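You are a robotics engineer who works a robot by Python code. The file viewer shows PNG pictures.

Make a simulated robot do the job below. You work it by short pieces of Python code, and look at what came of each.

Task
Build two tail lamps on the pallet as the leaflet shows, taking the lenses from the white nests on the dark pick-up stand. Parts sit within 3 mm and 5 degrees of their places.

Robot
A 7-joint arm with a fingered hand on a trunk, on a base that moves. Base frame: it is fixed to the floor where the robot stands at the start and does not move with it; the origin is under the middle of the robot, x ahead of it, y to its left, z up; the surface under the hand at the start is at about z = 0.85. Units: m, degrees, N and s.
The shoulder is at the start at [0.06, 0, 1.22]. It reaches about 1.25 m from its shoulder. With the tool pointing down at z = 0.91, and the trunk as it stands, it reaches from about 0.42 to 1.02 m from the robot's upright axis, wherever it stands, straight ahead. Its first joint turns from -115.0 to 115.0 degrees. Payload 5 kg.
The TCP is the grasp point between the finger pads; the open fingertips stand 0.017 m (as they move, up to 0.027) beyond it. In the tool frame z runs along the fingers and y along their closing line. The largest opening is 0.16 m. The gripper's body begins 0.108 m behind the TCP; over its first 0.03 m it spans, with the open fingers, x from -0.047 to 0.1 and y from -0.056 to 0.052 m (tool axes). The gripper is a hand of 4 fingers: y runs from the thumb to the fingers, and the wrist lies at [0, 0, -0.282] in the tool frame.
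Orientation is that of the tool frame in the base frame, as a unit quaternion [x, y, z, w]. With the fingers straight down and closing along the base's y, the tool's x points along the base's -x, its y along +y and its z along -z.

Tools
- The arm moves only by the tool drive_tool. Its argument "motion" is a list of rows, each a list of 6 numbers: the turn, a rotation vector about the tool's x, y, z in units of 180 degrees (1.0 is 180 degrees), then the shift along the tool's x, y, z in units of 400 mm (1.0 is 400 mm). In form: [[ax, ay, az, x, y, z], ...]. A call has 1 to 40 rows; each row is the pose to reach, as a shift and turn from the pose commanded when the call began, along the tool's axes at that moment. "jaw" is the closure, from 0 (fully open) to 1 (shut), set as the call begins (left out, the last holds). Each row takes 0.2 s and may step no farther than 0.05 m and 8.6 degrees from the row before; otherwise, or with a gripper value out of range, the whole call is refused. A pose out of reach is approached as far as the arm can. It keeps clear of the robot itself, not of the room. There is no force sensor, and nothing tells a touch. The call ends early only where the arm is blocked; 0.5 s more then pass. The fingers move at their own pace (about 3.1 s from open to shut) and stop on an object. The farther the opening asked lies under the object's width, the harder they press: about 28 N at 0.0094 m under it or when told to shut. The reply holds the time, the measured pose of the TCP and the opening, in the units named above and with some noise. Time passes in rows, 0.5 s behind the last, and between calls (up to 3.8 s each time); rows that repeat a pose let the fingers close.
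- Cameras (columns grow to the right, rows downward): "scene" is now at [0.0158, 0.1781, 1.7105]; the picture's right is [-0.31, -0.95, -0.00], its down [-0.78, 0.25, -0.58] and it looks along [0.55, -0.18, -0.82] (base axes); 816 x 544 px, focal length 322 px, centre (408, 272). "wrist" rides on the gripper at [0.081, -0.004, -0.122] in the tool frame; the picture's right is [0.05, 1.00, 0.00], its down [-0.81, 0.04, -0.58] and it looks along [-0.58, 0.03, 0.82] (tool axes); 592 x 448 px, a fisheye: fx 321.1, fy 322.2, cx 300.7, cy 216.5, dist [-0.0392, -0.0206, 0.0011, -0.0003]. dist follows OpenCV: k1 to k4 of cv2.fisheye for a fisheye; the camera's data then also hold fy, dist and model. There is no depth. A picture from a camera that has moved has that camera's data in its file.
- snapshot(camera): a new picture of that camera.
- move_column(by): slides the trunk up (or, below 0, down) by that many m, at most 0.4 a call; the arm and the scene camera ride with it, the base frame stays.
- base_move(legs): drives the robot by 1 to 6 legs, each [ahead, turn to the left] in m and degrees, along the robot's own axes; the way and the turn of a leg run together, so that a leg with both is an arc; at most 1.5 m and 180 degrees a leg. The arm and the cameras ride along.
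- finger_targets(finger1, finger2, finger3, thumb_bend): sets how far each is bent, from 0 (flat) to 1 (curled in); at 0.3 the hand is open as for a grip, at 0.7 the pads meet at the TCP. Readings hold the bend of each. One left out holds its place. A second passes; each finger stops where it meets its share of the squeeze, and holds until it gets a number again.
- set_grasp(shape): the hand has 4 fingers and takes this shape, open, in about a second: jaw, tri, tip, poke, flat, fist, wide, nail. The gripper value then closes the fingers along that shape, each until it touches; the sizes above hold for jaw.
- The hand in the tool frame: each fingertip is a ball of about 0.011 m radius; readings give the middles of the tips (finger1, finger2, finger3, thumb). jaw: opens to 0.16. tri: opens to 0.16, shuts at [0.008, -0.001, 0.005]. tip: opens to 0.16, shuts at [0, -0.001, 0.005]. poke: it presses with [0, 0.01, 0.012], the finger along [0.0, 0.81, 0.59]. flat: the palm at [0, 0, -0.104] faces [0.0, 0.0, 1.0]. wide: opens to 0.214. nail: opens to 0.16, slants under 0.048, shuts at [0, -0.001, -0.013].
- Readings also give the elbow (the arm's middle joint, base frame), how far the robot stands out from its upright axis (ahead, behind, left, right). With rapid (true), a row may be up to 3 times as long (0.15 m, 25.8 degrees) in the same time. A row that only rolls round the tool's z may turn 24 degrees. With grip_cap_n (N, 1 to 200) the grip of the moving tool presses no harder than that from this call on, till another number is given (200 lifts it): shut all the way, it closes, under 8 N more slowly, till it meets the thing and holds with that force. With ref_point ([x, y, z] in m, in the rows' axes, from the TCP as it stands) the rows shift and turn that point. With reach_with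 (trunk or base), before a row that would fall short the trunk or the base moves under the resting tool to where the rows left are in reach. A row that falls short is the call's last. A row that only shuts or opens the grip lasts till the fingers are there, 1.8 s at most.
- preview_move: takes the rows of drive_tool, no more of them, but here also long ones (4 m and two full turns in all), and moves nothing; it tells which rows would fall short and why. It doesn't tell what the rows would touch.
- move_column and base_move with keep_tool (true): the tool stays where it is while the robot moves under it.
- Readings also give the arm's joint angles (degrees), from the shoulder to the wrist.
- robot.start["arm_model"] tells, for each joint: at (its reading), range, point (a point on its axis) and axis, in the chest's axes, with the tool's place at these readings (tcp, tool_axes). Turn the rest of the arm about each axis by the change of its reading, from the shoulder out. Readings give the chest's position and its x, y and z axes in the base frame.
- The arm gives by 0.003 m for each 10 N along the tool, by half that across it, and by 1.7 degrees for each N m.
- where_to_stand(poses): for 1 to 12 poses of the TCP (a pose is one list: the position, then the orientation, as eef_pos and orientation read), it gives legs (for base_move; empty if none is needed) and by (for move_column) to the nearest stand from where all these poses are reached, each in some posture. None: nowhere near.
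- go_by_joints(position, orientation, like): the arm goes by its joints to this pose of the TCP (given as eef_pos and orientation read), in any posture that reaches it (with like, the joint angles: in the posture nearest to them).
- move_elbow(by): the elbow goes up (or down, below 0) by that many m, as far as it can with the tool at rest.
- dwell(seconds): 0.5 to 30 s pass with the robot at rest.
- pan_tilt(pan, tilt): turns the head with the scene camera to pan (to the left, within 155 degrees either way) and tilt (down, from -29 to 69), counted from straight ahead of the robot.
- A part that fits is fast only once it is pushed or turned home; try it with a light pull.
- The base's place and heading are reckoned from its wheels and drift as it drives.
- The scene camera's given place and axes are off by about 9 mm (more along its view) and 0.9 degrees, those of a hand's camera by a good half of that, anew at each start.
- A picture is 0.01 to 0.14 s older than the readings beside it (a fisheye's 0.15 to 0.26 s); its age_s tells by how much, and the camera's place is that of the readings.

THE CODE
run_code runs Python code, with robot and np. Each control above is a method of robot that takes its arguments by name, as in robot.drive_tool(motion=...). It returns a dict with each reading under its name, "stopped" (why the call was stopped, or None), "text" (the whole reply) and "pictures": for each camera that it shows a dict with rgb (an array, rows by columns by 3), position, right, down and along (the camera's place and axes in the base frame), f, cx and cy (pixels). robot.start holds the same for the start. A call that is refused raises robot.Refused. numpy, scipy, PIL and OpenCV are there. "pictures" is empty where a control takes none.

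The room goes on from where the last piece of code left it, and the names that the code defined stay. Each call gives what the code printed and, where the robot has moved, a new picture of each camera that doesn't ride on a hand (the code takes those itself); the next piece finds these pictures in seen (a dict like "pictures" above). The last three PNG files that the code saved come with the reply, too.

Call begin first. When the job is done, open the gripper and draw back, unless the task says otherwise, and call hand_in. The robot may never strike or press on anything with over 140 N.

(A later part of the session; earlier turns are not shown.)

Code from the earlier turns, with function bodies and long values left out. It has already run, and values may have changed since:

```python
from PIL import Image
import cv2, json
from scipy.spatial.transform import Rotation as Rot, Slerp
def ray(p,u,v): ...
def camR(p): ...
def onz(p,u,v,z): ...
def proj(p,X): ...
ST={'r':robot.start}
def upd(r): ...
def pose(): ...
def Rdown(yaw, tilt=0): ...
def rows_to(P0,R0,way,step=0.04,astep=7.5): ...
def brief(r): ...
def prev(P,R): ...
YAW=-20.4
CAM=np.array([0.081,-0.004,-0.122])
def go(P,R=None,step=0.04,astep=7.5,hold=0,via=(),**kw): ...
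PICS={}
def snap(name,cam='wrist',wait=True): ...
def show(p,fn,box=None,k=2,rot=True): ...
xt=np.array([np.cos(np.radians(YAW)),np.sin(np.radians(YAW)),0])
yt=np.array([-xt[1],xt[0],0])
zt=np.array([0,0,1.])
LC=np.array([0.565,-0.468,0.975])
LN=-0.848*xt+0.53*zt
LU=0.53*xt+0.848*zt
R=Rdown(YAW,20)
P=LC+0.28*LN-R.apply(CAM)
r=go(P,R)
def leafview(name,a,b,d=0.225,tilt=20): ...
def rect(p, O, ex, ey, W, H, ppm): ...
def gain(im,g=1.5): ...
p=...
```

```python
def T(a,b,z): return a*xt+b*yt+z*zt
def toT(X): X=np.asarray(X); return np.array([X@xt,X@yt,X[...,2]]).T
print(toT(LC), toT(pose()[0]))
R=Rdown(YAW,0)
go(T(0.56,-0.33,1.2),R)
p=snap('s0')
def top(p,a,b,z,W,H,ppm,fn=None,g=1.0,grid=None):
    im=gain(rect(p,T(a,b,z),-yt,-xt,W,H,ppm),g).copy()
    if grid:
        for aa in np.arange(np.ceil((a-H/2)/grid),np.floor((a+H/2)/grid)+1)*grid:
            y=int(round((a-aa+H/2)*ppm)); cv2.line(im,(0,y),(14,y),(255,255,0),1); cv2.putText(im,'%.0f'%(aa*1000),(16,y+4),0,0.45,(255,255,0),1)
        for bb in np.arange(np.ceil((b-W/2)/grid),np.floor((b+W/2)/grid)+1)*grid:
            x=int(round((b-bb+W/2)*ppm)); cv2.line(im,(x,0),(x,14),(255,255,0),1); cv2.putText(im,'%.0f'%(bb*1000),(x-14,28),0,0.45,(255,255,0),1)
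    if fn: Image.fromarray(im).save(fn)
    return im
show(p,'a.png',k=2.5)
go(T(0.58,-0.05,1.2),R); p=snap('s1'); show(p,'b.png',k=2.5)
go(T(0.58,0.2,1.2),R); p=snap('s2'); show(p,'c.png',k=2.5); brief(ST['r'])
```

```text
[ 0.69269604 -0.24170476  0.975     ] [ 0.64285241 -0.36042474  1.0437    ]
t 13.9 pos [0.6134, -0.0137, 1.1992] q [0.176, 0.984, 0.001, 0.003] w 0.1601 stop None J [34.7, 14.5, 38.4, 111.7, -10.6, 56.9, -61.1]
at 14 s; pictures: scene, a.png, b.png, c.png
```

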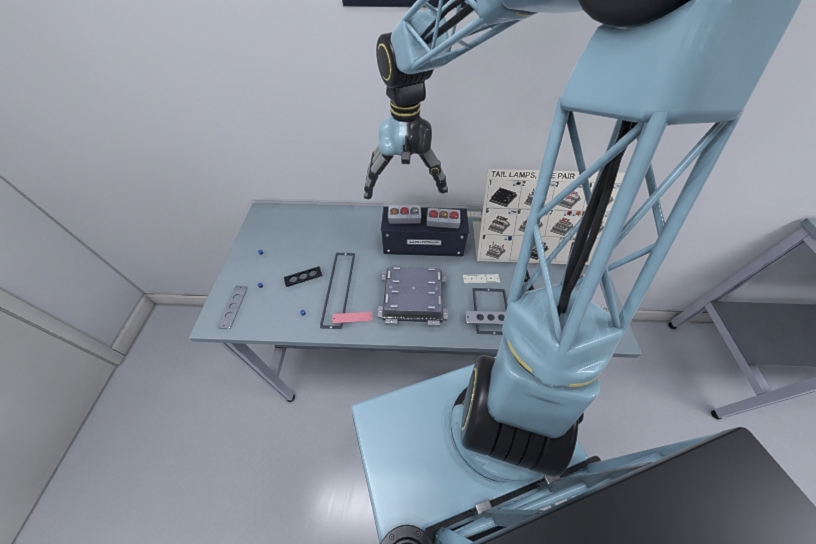

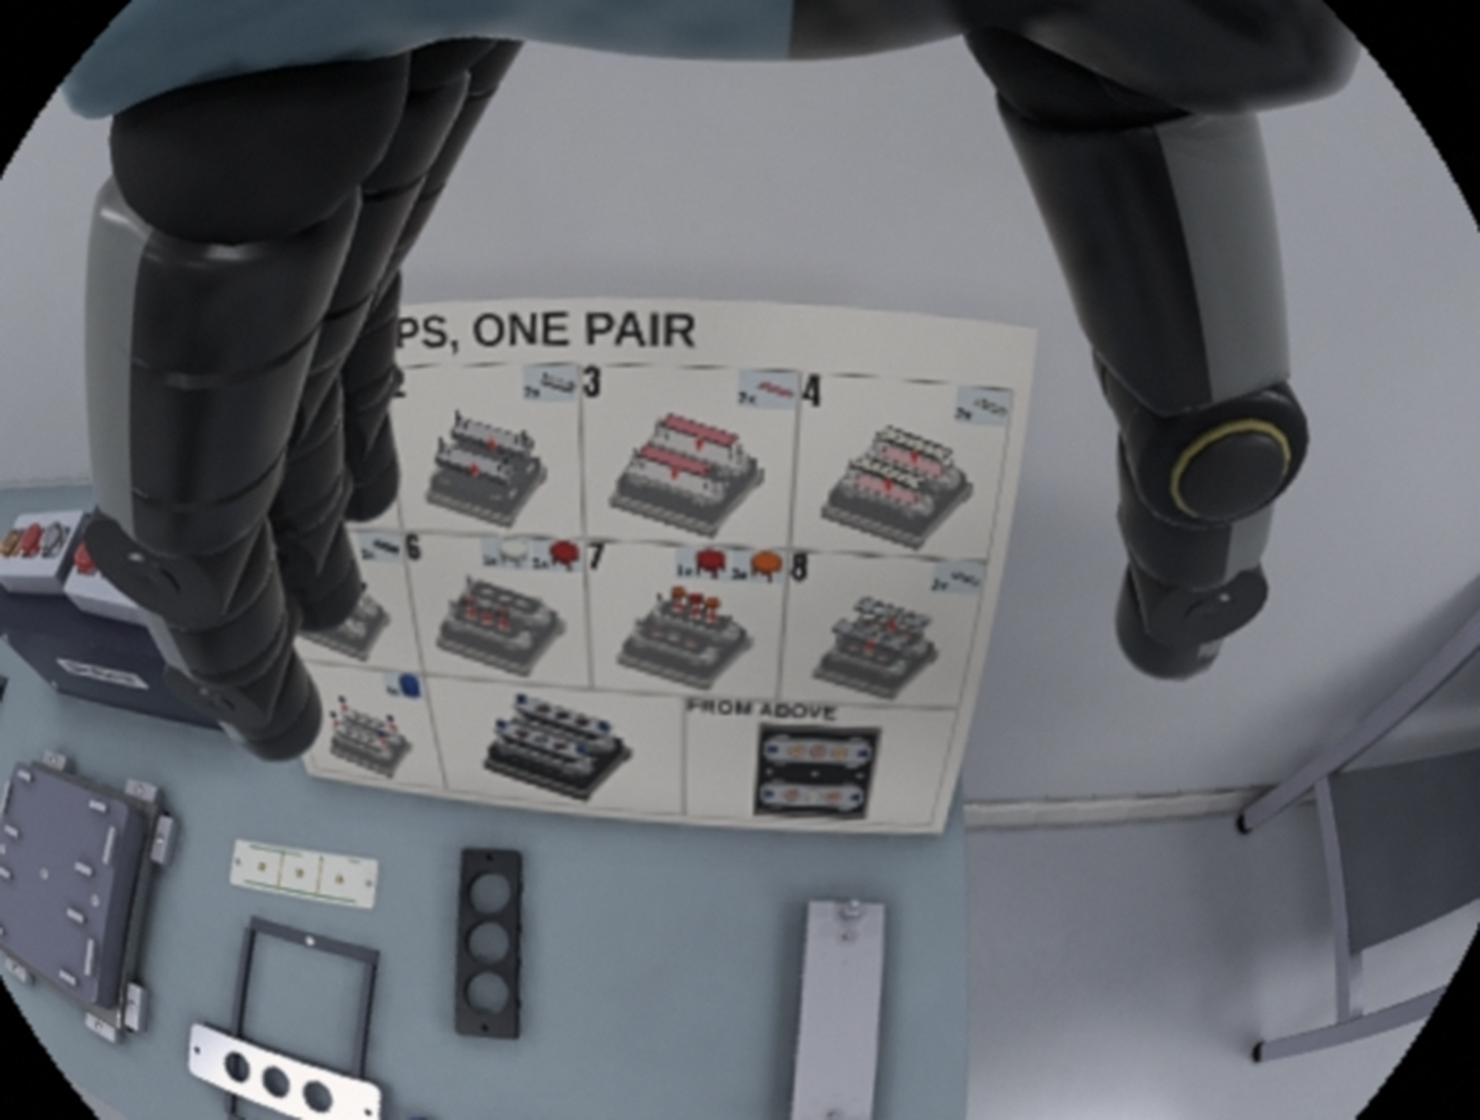

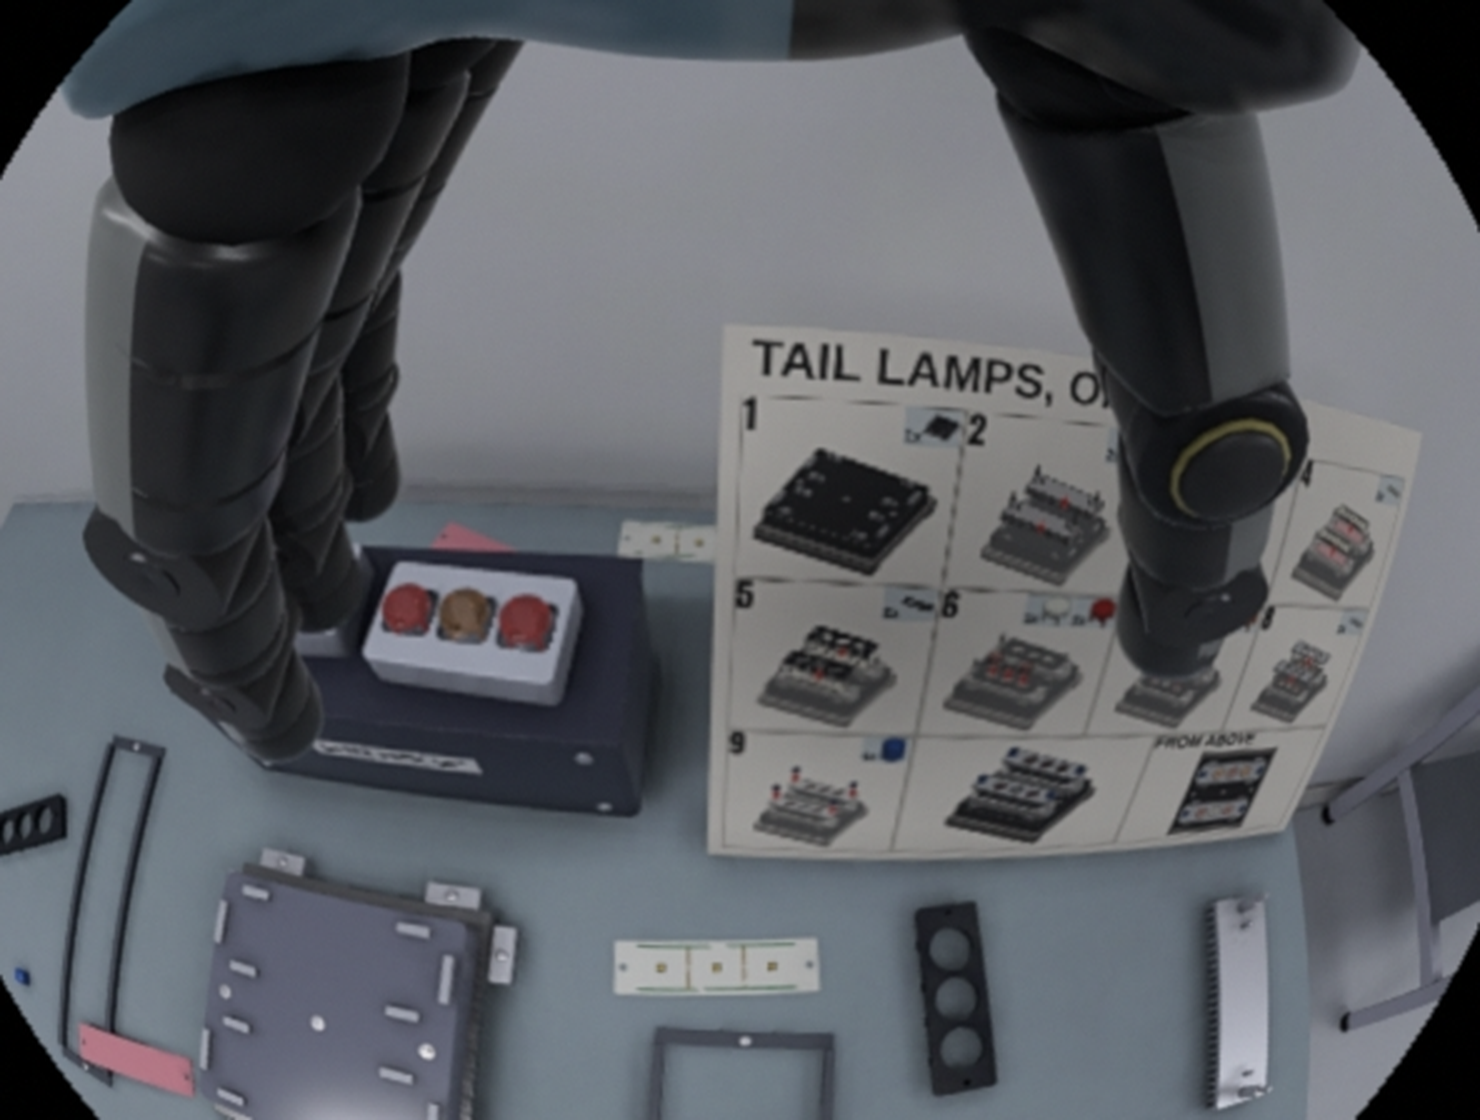

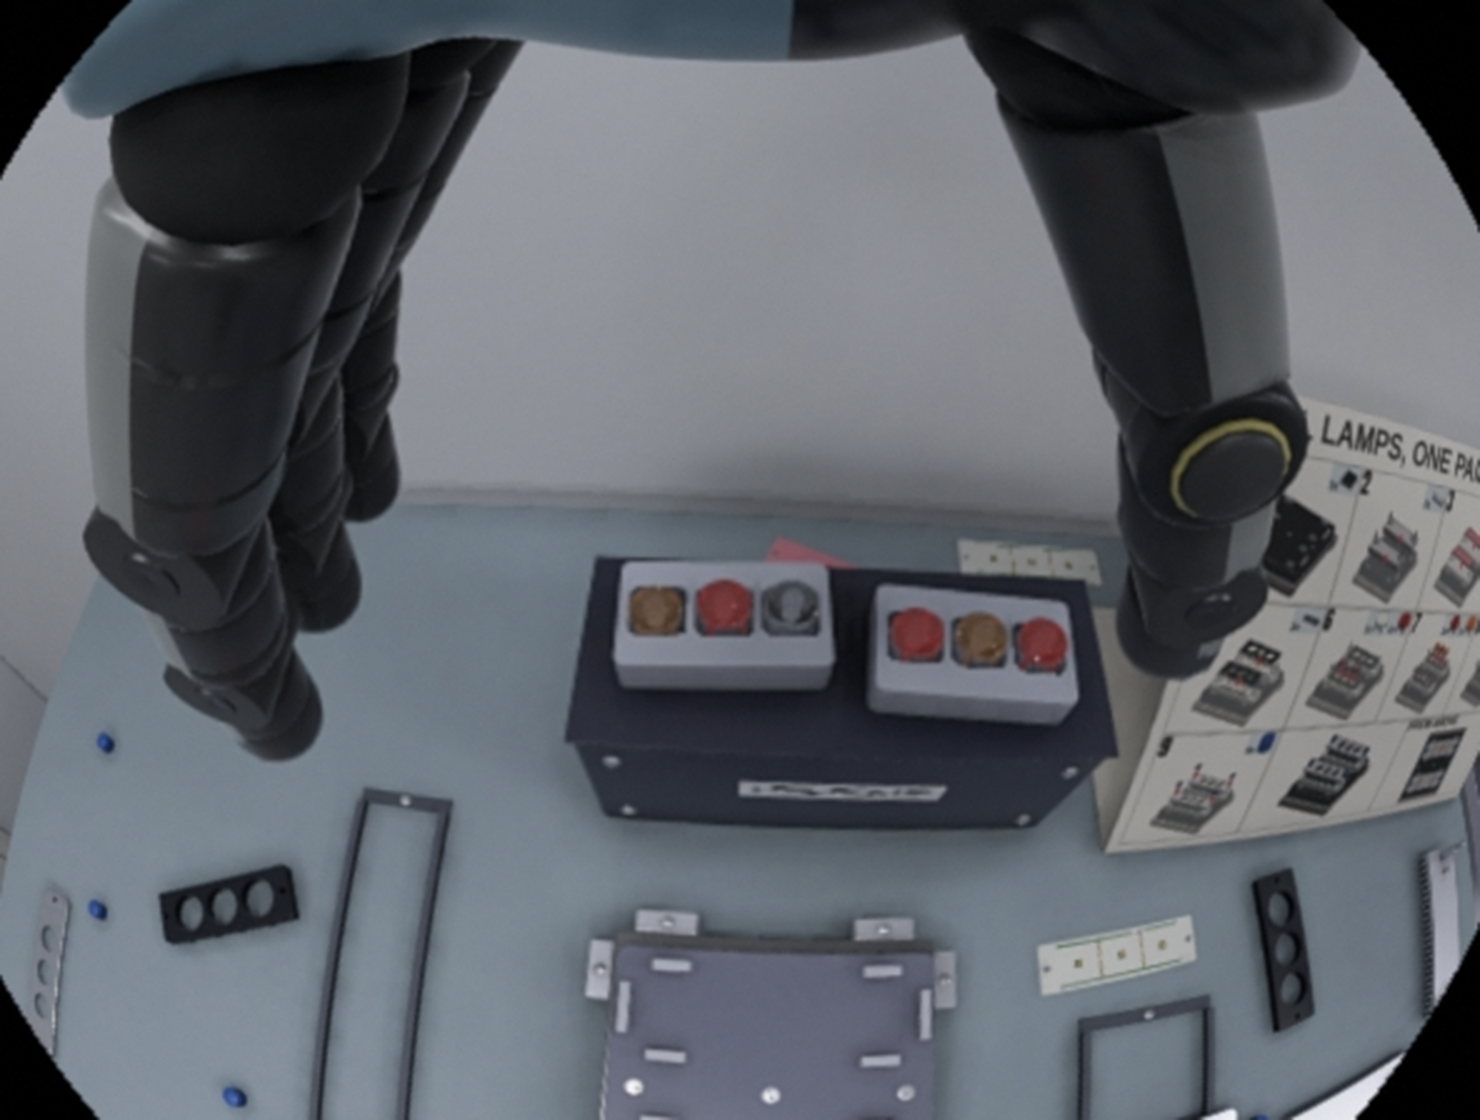

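```python
p=seen['scene']
for n,(u,v,z) in dict(wall1=(180,305,0),wall2=(655,321,0),tBL=(252,202,.85),tB=(370,206,.85),tFL=(190,338,.85),tFR=(640,353,.85)).items(): print(n,toT(onz(p,u,v,z)).round(3))
def unshow(p,x,y,k): return (592-x/k-0.5,448-y/k-0.5)
def tri(obs):
    A=np.zeros((3,3));b=np.zeros(3)
    for p,(u,v) in obs:
        d=ray(p,u,v); M=np.eye(3)-np.outer(d,d); A+=M; b+=M@np.array(p['position'])
    X=np.linalg.solve(A,b); return X,[ (proj(p,X)-np.array(uv)).round(1) for p,uv in obs]
s1,s2,s0=PICS['s1'],PICS['s2'],PICS['s0']
for n,a,b in [('pad corner',(451,523),(778,539)),('led2 BL',(622,521),(958,541)),('stand BR',(641,558),(1085,581)),('stand FR',(644,746),(1116,755)),('pallet c',(318,1023),(770,1095)),('leaf BL',(709,853),(1107,852)),('lensR',(526,618),(1042,641)),('led hole',(623,967),(1046,968))]:
    X,e=tri([(s1,unshow(s1,*a,2.5)),(s2,unshow(s2,*b,2.5))]); print(n,toT(X).round(4),e)
print(toT(onz(s2,*unshow(s2,700,512,2.5),.85)),toT(onz(s2,*unshow(s2,700,497,2.5),.85)))
```

```text
wall1 [0.861 1.593 0.   ]
wall2 [ 0.865 -1.243  0.   ]
tBL [0.867 0.812 0.85 ]
tB [0.863 0.354 0.85 ]
tFL [0.305 0.81  0.85 ]
tFR [ 0.31  -0.458  0.85 ]
pad corner [0.8731 0.1805 0.8521] [array([ 0. , -0.7]), array([-0. ,  0.8])]
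led2 BL [0.8779 0.0418 0.8538] [array([ 0. , -0.9]), array([-0. ,  0.9])]
stand BR [0.7593 0.0042 0.9699] [array([ 0. , -0.9]), array([-0. ,  0.9])]
stand FR [ 0.6589 -0.0056  0.9473] [array([ 0. , -0.5]), array([-0. ,  0.5])]
pallet c [0.4854 0.1763 0.893 ] [array([ 0. , -0.1]), array([-0. ,  0.1])]
leaf BL [ 0.6294 -0.0385  0.8548] [array([ 0. , -0.5]), array([-0. ,  0.5])]
lensR [0.6999 0.0525 0.9987] [array([ 0. , -0.8]), array([-0. ,  0.8])]
led hole [0.5565 0.008  0.8478] [array([ 0. , -0.1]), array([0. , 0.1])]
[0.89639634 0.24066012 0.85      ] [0.91168439 0.24178801 0.85      ]
at 14 s; pictures: none, as the robot has not moved
```

```python
R=Rdown(YAW,0)
go(T(0.76,0.13,1.16),R); p=snap('s3'); top(p,0.76,0.12,0.85,0.45,0.32,3000,'a.png',1.3,0.05)
go(T(0.68,0.58,1.12),R); p=snap('s4'); top(p,0.68,0.58,0.85,0.5,0.35,2600,'b.png',1.3,0.05)
go(T(0.47,0.55,1.1),R); p=snap('s5'); top(p,0.52,0.55,0.85,0.55,0.4,2600,'c.png',1.3,0.05); brief(ST['r'])
```

```text
!! None err [-0.0007 -0.0009  0.0038] 0.2
!! None err [-0.0003 -0.0006  0.0041] 0.25
t 21.3 pos [0.632, 0.3512, 1.1038] q [0.178, 0.984, 0.001, 0.0] w 0.1601 stop None J [-6.2, 33.2, 34.5, 99.0, -22.2, 54.7, -20.2]
at 21 s; pictures: scene, a.png, b.png, c.png
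```

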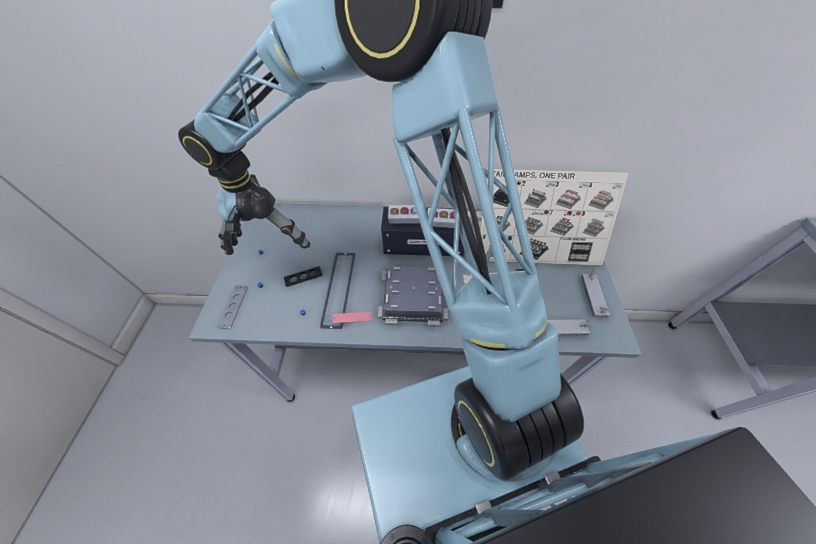

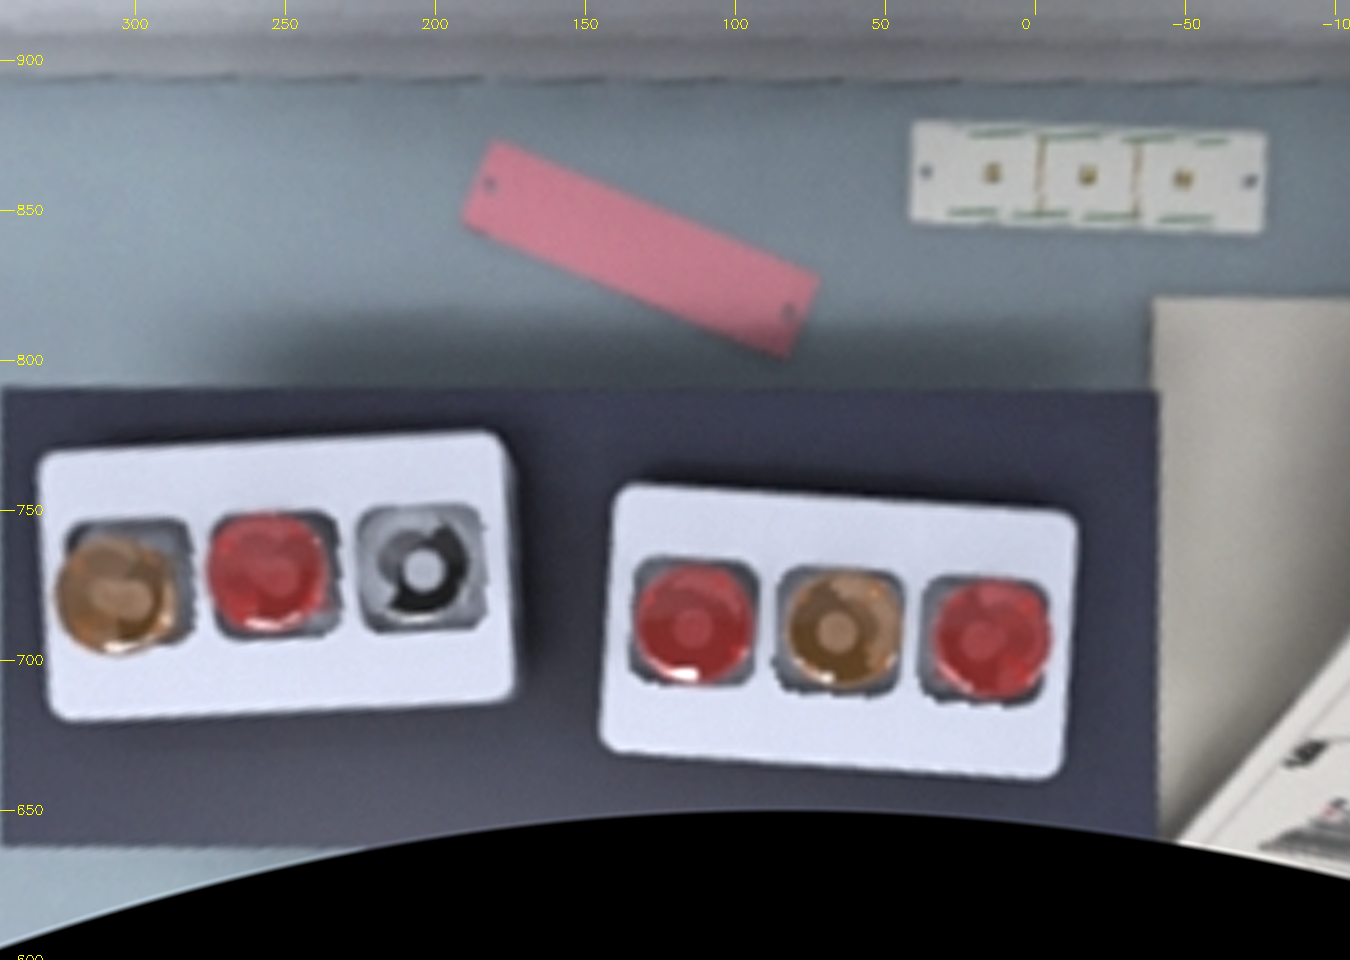

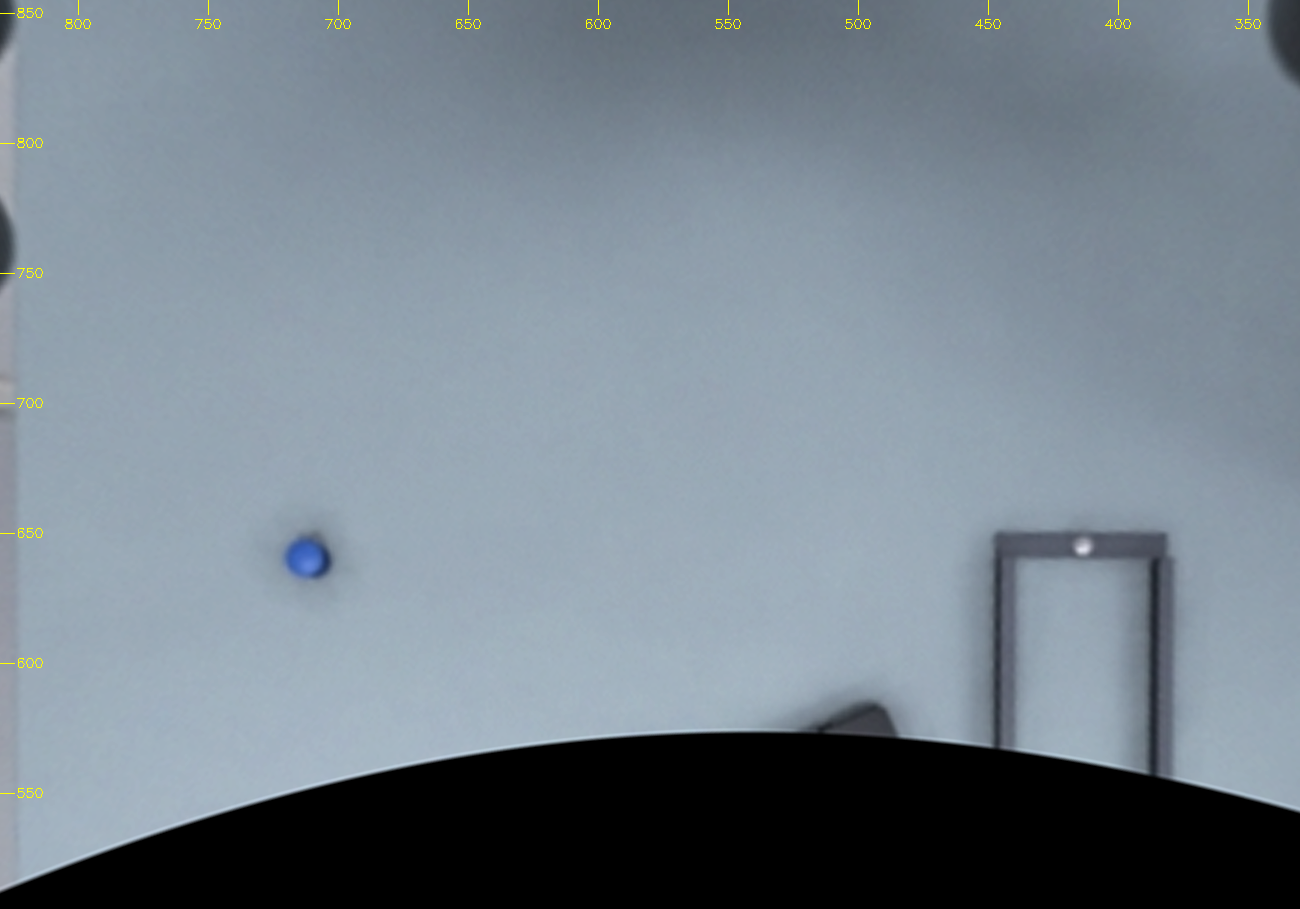

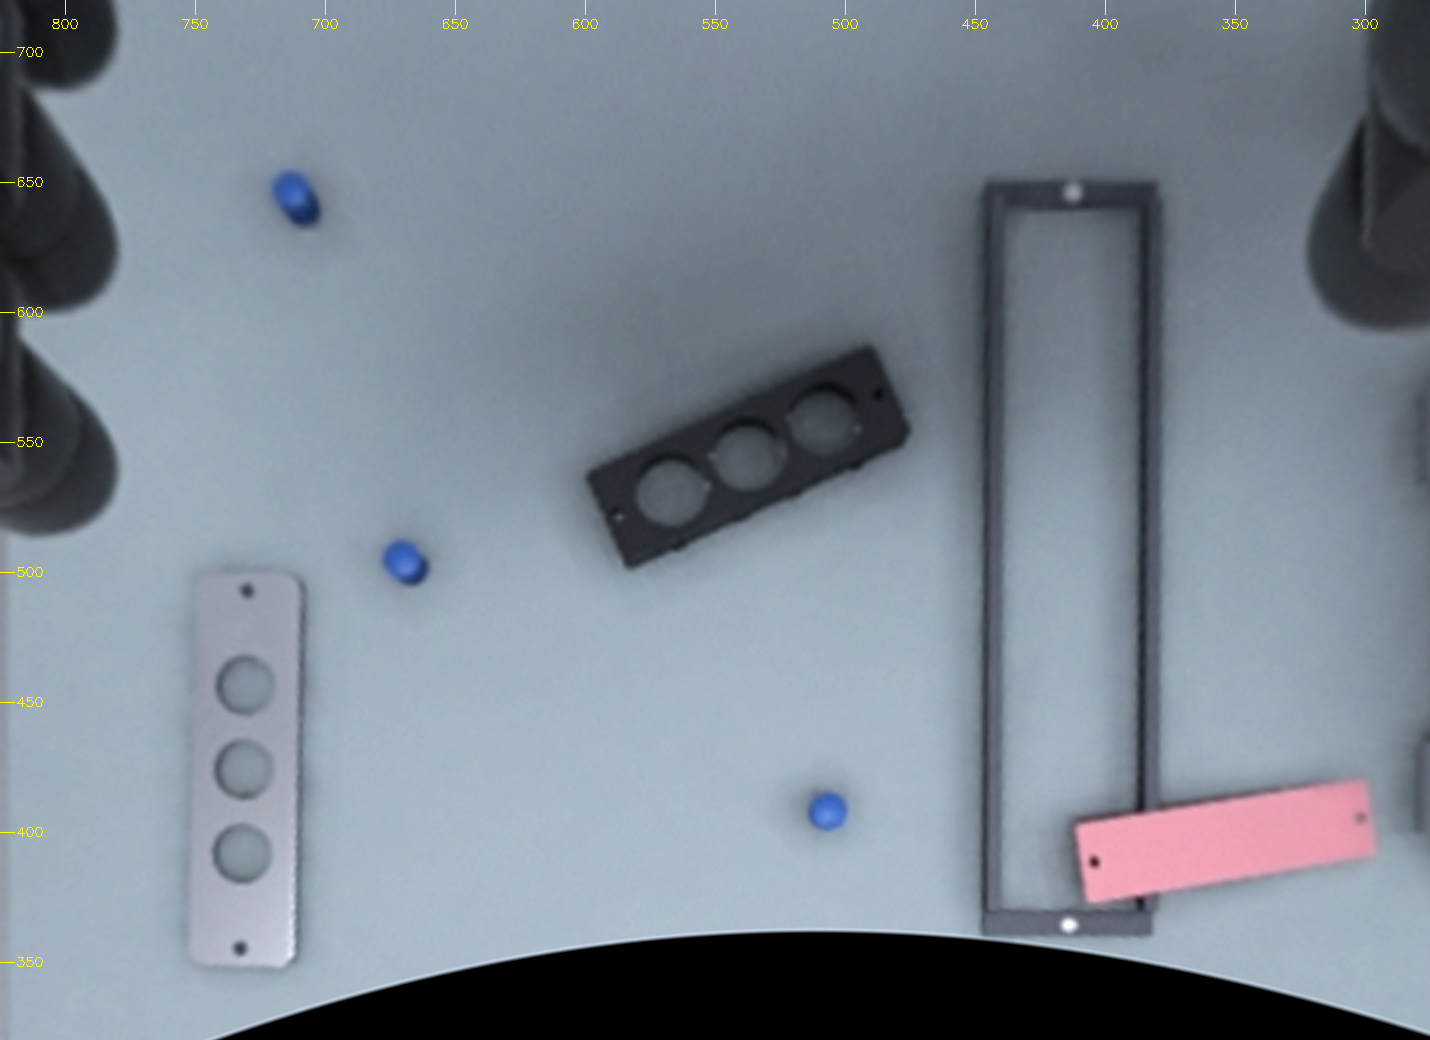

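```python
go(T(0.44,0.19,1.08),R); p=snap('s6'); top(p,0.49,0.19,0.89,0.4,0.3,3500,'a.png',1.3,0.05); brief(ST['r'])
go(T(0.43,-0.06,1.08),R); p=snap('s7'); top(p,0.47,-0.06,0.85,0.4,0.32,3500,'b.png',1.3,0.05); brief(ST['r'])
go(T(0.41,-0.28,1.08),R); p=snap('s8'); top(p,0.46,-0.28,0.86,0.4,0.32,3500,'c.png',1.3,0.05); brief(ST['r'])
```

```text
t 24.2 pos [0.4771, 0.0264, 1.0785] q [0.177, 0.984, -0.001, -0.002] w 0.1601 stop None J [30.1, 9.9, 36.1, 135.7, -9.7, 37.0, -56.2]
!! None err [ 0.0035 -0.0009  0.0017] 0.28
t 26.6 pos [0.3858, -0.2071, 1.0818] q [0.176, 0.984, -0.002, 0.001] w 0.1601 stop None J [53.5, 4.9, 21.6, 140.1, -3.2, 35.1, -99.0]
t 28.7 pos [0.2866, -0.4047, 1.0823] q [0.175, 0.985, 0.004, -0.002] w 0.1601 stop None J [73.4, 12.6, 13.8, 129.7, -4.8, 38.6, -126.0]
at 29 s; pictures: scene, a.png, b.png, c.png
```

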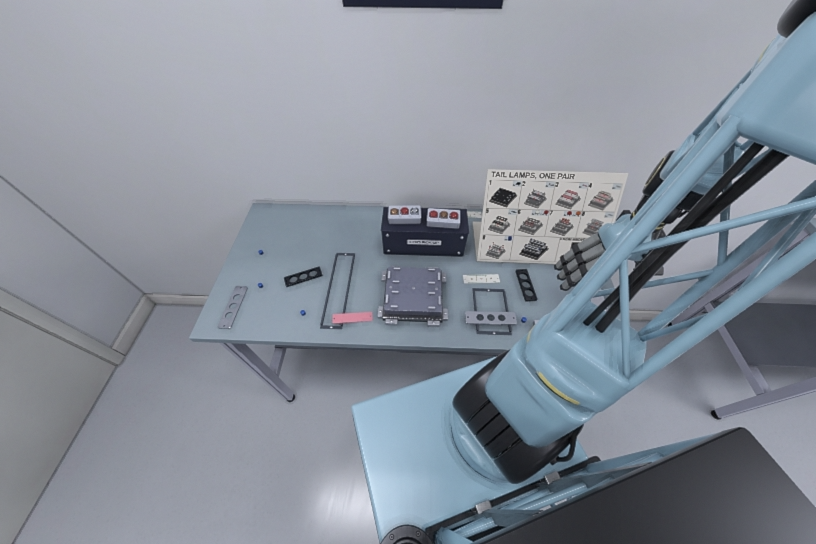

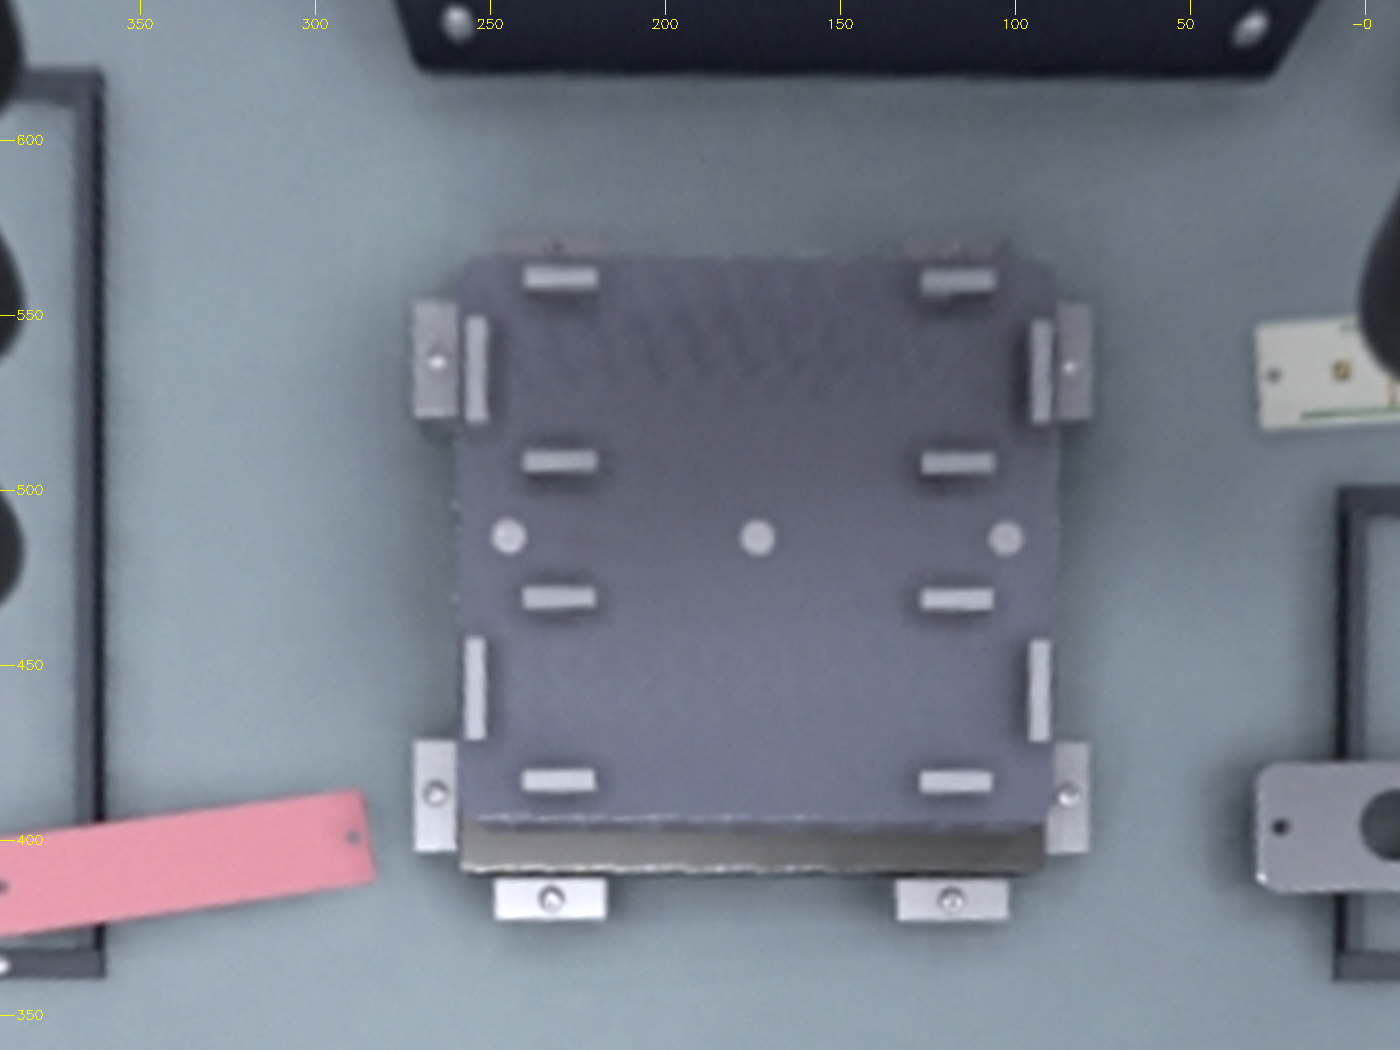

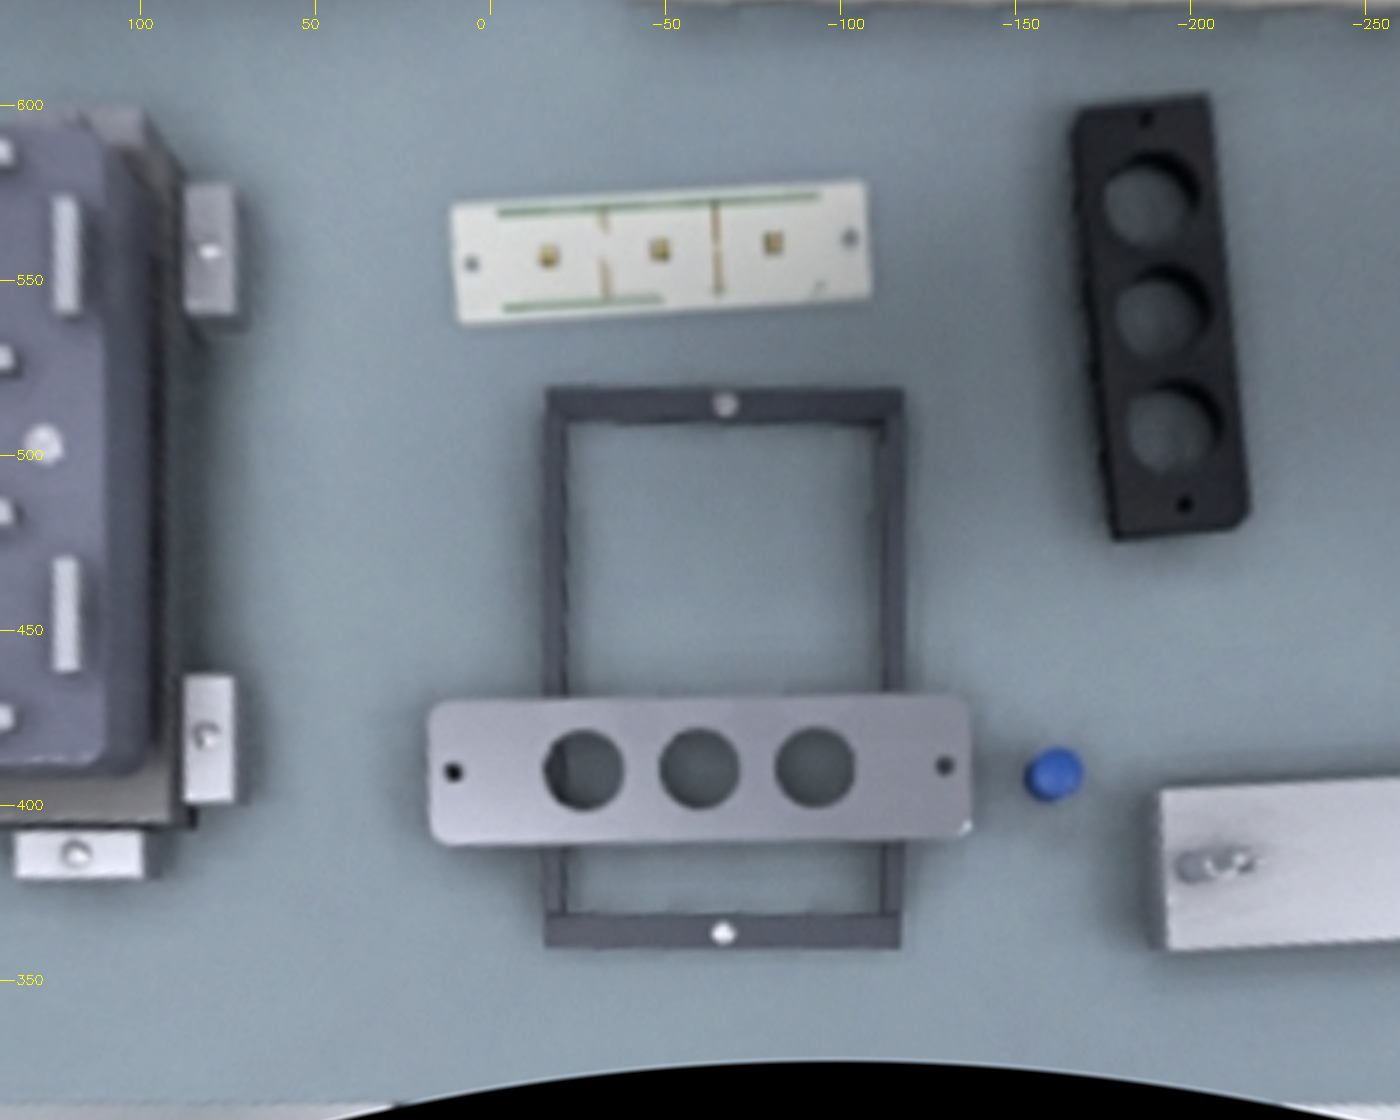

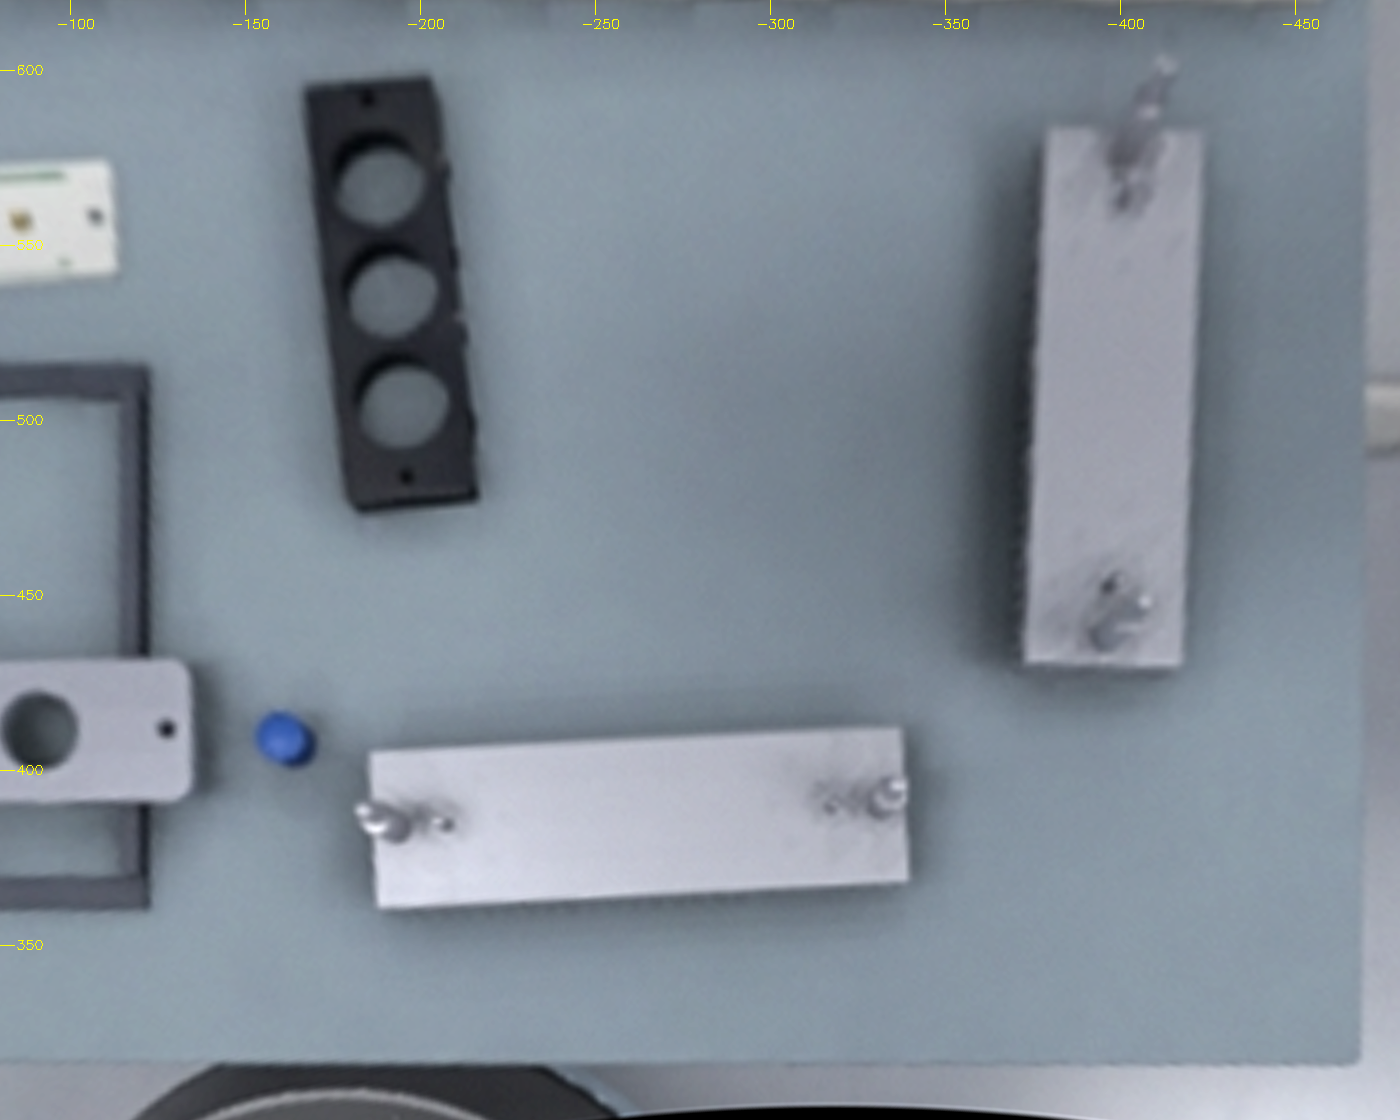

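```python
L=[]
for i in range(8):
    r=robot.snapshot(camera='wrist'); p=r['pictures']['wrist']
    if i==0: print(r.keys()); print(r['text'])
    L.append(list(p['position'])+list(p['along'])+list(p['right']))
L=np.array(L); print(L.std(0).round(5))
L=[]
for i in range(6):
    r=upd(robot.dwell(seconds=0.5)); L.append(r['eef_pos']+r['orientation']+r['robot x, y, heading']+r['chest position'])
print(np.array(L))
def q(R): return [float(x) for x in R.as_quat()]
for n,(a,b,z,y) in dict(coverR=(0.41,-0.06,0.875,90),pallet=(0.44,0.175,0.92,90),capfar=(0.64,0.71,0.865,0),led2=(0.86,-0.02,0.865,90),hs1=(0.385,-0.26,0.87,90),coverL=(0.425,0.73,0.865,0)).items():
    for s in (1,-1):
        r=robot.where_to_stand(poses=[list(map(float,T(a,b,z)))+q(Rdown(YAW+s*y))]); print(n,s,r['text'][:200] if r else r)
```

```text
dict_keys(['stopped', 'text', 'taken', 'pictures'])
taken
[0. 0. 0. 0. 0. 0. 0. 0. 0.]
[[ 2.8670e-01 -4.0470e-01  1.0823e+00  1.7500e-01  9.8500e-01  4.0000e-03
  -2.0000e-03 -1.1000e-03 -6.0000e-04 -2.0000e-01 -3.0000e-04 -9.0000e-04
   1.2198e+00]
 [ 2.8670e-01 -4.0470e-01  1.0823e+00  1.7500e-01  9.8500e-01  4.0000e-03
  -2.0000e-03 -1.1000e-03 -6.0000e-04 -2.0000e-01 -3.0000e-04 -9.0000e-04
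   1.2198e+00]
 [ 2.8670e-01 -4.0470e-01  1.0823e+00  1.7500e-01  9.8500e-01  4.0000e-03
  -2.0000e-03 -1.1000e-03 -6.0000e-04 -2.0000e-01 -3.0000e-04 -9.0000e-04
   1.2198e+00]
 [ 2.8670e-01 -4.0470e-01  1.0823e+00  1.7500e-01  9.8500e-01  4.0000e-03
  -2.0000e-03 -1.1000e-03 -6.0000e-04 -2.0000e-01 -3.0000e-04 -9.0000e-04
   1.2198e+00]
 [ 2.8670e-01 -4.0470e-01  1.0823e+00  1.7500e-01  9.8500e-01  4.0000e-03
  -2.0000e-03 -1.1000e-03 -6.0000e-04 -2.0000e-01 -3.0000e-04 -9.0000e-04
   1.2198e+00]
 [ 2.8670e-01 -4.0470e-01  1.0823e+00  1.7500e-01  9.8500e-01  4.0000e-03
  -2.0000e-03 -1.1000e-03 -6.0000e-04 -2.0000e-01 -3.0000e-04 -9.0000e-04
   1.2198e+00]]
coverR 1 legs: []
by: 0.0
coverR -1 legs: []
by: 0.0
pallet 1 legs: []
by: 0.0
pallet -1 legs: []
by: 0.0
capfar 1 legs: [[0.0, 26.6], [0.1677, 0.0], [0.0, -26.6]]
by: 0.0
capfar -1 legs: [[0.0, 26.6], [0.1677, 0.0], [0.0, -26.6]]
by: 0.0
led2 1 legs: [[0.075, 0.0]]
by: 0.0
led2 -1 legs: [[0.075, 0.0]]
by: 0.0
hs1 1 legs: []
by: 0.0
hs1 -1 legs: []
by: 0.0
coverL 1 legs: [[0.075, 0.0]]
by: 0.0
coverL -1 legs: [[0.075, 0.0]]
by: 0.0
at 32 s; pictures: scene
```

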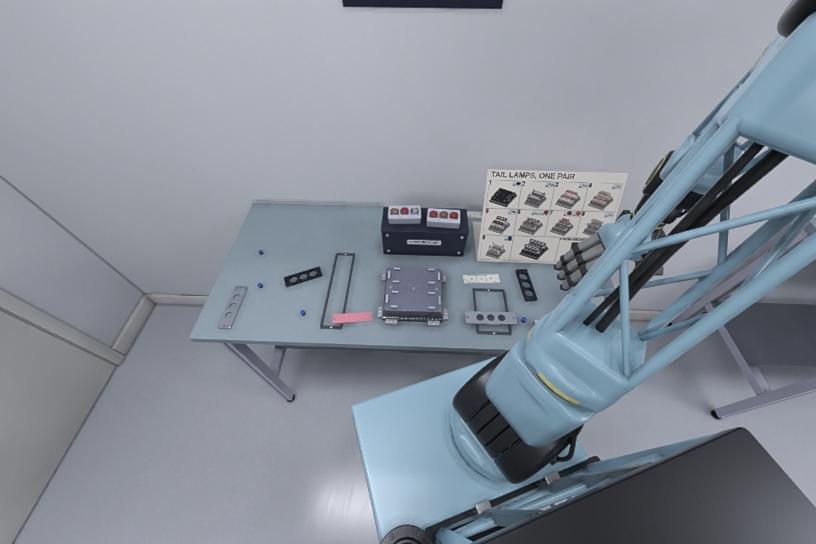

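```python
CMD={}
def resync():
    CMD['P'],CMD['R']=pose()
resync()
LOG=[]
def go(P,R=None,step=0.04,astep=7.5,hold=0,via=(),alpha=0.0,quiet=False,**kw):
    P0,R0=CMD['P'],CMD['R']
    P=np.array(P,float)
    if R is None: R=R0
    rows=rows_to(P0,R0,list(via)+[(P,R)],step,astep)
    rows+= [rows[-1]]*hold
    assert len(rows)<=40, len(rows)
    r=upd(robot.drive_tool(motion=rows,**kw))
    CMD['P'],CMD['R']=P,R
    e=np.array(r['eef_pos'])-P; er=(Rot.from_quat(r['orientation'])*R.inv()).as_rotvec()
    LOG.append((P,R,e,er))
    if r['stopped'] or np.linalg.norm(e)>0.005 or np.degrees(np.linalg.norm(er))>1.5:
        print('!!',r['stopped'],'err',toT(e).round(4),np.degrees(er).round(2))
        if r['stopped']: print(r['text'][:600]); resync()
    return r
def prev(P,R,via=()):
    r=robot.preview_move(motion=rows_to(CMD['P'],CMD['R'],list(via)+[(P,R)],0.1,20)); print(r['text'])
def jaw(j,n=1,**kw):
    r=upd(robot.drive_tool(motion=[[0,0,0,0,0,0]]*n,jaw=float(j),**kw)); return r
def snap(name,cam='wrist',wait=True):
    if wait: upd(robot.dwell(seconds=0.5))
    r=robot.snapshot(camera=cam); p=dict(r['pictures'][cam])
    for k in ('eef_pos','orientation','fingertips','width','joint angles'): p[k]=ST['r'][k]
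    p['cmdP']=CMD['P'].copy(); p['cmdR']=CMD['R']
    PICS[name]=p; return p
go(T(0.48,0.2,1.2),Rdown(YAW))
P=T(0.48,0.25,1.25)
r=upd(robot.go_by_joints(position=[float(x) for x in P],orientation=q(Rdown(YAW)),like=ST['r']['joint angles'])); brief(r); print(P)
CMD['P'],CMD['R']=P,Rdown(YAW)
ims=[];ws=[]
for sh in ('nail','tip'):
    r=upd(robot.set_grasp(shape=sh))
    for j in (0,0.5,0.7,0.75,0.8,0.9,1.0):
        r=jaw(j,2); print(sh,j,r['width'],r['bend'],r['fingertips'],r['time_s'])
        if j in(0.5,0.75,1.0):
            ps=snap('h_%s_%g_s'%(sh,j),'scene'); pw=snap('h_%s_%g'%(sh,j),wait=False)
            u,v=proj(ps,P).astype(int)
            ims.append(cv2.resize(ps['rgb'][max(0,v-130):max(0,v-130)+170,u-85:u+85],None,fx=3.5,fy=3.5,interpolation=cv2.INTER_CUBIC)); ws.append(pw['rgb'][::-1,::-1])
Image.fromarray(np.vstack([np.hstack(ims[:3]),np.hstack(ims[3:])])).save('a.png')
Image.fromarray(gain(np.vstack([np.hstack(ws[:3]),np.hstack(ws[3:])]),1.5)).save('b.png')
```

```text
t 36.1 pos [0.5368, 0.0668, 1.2494] q [0.177, 0.984, 0.0, -0.001] w 0.1601 stop None J [32.0, 2.3, 41.1, 117.4, -1.8, 60.9, -59.8]
[0.53703837 0.06700591 1.25      ]
nail 0 0.1601 [0.01, 0.3, 0.01, 0.3] [[0.0305, 0.1245, -0.0152], [-0.0002, 0.0902, 0.006], [-0.0303, 0.1257, -0.0143], [0.0004, -0.0929, 0.004]] 37.4
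nail 0.5 0.0803 [0.01, 0.5, 0.01, 0.5] [[0.0305, 0.1245, -0.0152], [-0.0004, 0.0496, 0.0061], [-0.0303, 0.1257, -0.0143], [-0.0002, -0.0528, 0.0038]] 39.9
nail 0.7 0.0486 [0.01, 0.62, 0.01, 0.45] [[0.0305, 0.1245, -0.0152], [-0.0009, 0.0343, -0.0117], [-0.0303, 0.1257, -0.0143], [0.0006, -0.037, -0.0132]] 42.1
nail 0.75 0.0388 [0.02, 0.65, 0.02, 0.5] [[0.0305, 0.1245, -0.0152], [-0.0004, 0.0301, -0.0113], [-0.0303, 0.1257, -0.0143], [0.0001, -0.0334, -0.0148]] 43.2
nail 0.8 0.0307 [0.03, 0.67, 0.03, 0.52] [[0.0299, 0.1229, -0.0122], [0.0, 0.0251, -0.0123], [-0.0299, 0.1227, -0.013], [0.0004, -0.0296, -0.0136]] 44.9
nail 0.9 0.0157 [0.04, 0.71, 0.04, 0.57] [[0.03, 0.1203, -0.0111], [0.0003, 0.0176, -0.0117], [-0.0302, 0.1202, -0.0108], [0.0003, -0.0208, -0.0145]] 46.4
nail 1.0 0.0002 [0.07, 0.76, 0.07, 0.86] [[0.0299, 0.1178, -0.0083], [0.0009, 0.0057, -0.0125], [-0.0309, 0.1179, -0.0082], [0.0005, -0.0117, -0.0157]] 47.9
tip 0 0.1593 [0.01, 0.3, 0.01, 0.3] [[0.0301, 0.1242, -0.0149], [0.0, 0.0909, 0.0062], [-0.0296, 0.1256, -0.0148], [0.0, -0.0918, 0.0041]] 49.9
tip 0.5 0.0798 [0.02, 0.5, 0.02, 0.5] [[0.0299, 0.1231, -0.0129], [-0.0004, 0.0499, 0.006], [-0.0302, 0.1231, -0.0129], [-0.0002, -0.0527, 0.0036]] 52.6
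tip 0.7 0.0482 [0.02, 0.58, 0.02, 0.58] [[0.0302, 0.1245, -0.015], [0.0001, 0.0335, 0.0058], [-0.0303, 0.1245, -0.0148], [0.0001, -0.0371, 0.0038]] 54.5
tip 0.75 0.0392 [0.01, 0.6, 0.02, 0.6] [[0.0302, 0.1245, -0.015], [-0.0004, 0.0294, 0.0051], [-0.0295, 0.1226, -0.0142], [0.0002, -0.0327, 0.0041]] 55.9
tip 0.8 0.0308 [0.01, 0.62, 0.02, 0.62] [[0.0302, 0.1245, -0.015], [0.0001, 0.0259, 0.0061], [-0.0298, 0.1235, -0.0135], [0.0002, -0.0272, 0.0039]] 57.7
tip 0.9 0.0152 [0.02, 0.67, 0.04, 0.66] [[0.0297, 0.1229, -0.0128], [-0.0003, 0.0172, 0.0061], [-0.03, 0.1213, -0.0113], [0.0003, -0.02, 0.0045]] 59.2
tip 1.0 0.0 [0.15, 0.71, 0.1, 0.71] [[0.0298, 0.1071, -0.0009], [0.0003, 0.0068, 0.0045], [-0.0304, 0.1139, -0.0054], [-0.0001, -0.0093, 0.0032]] 60.7
at 61 s; pictures: scene, a.png, b.png
```

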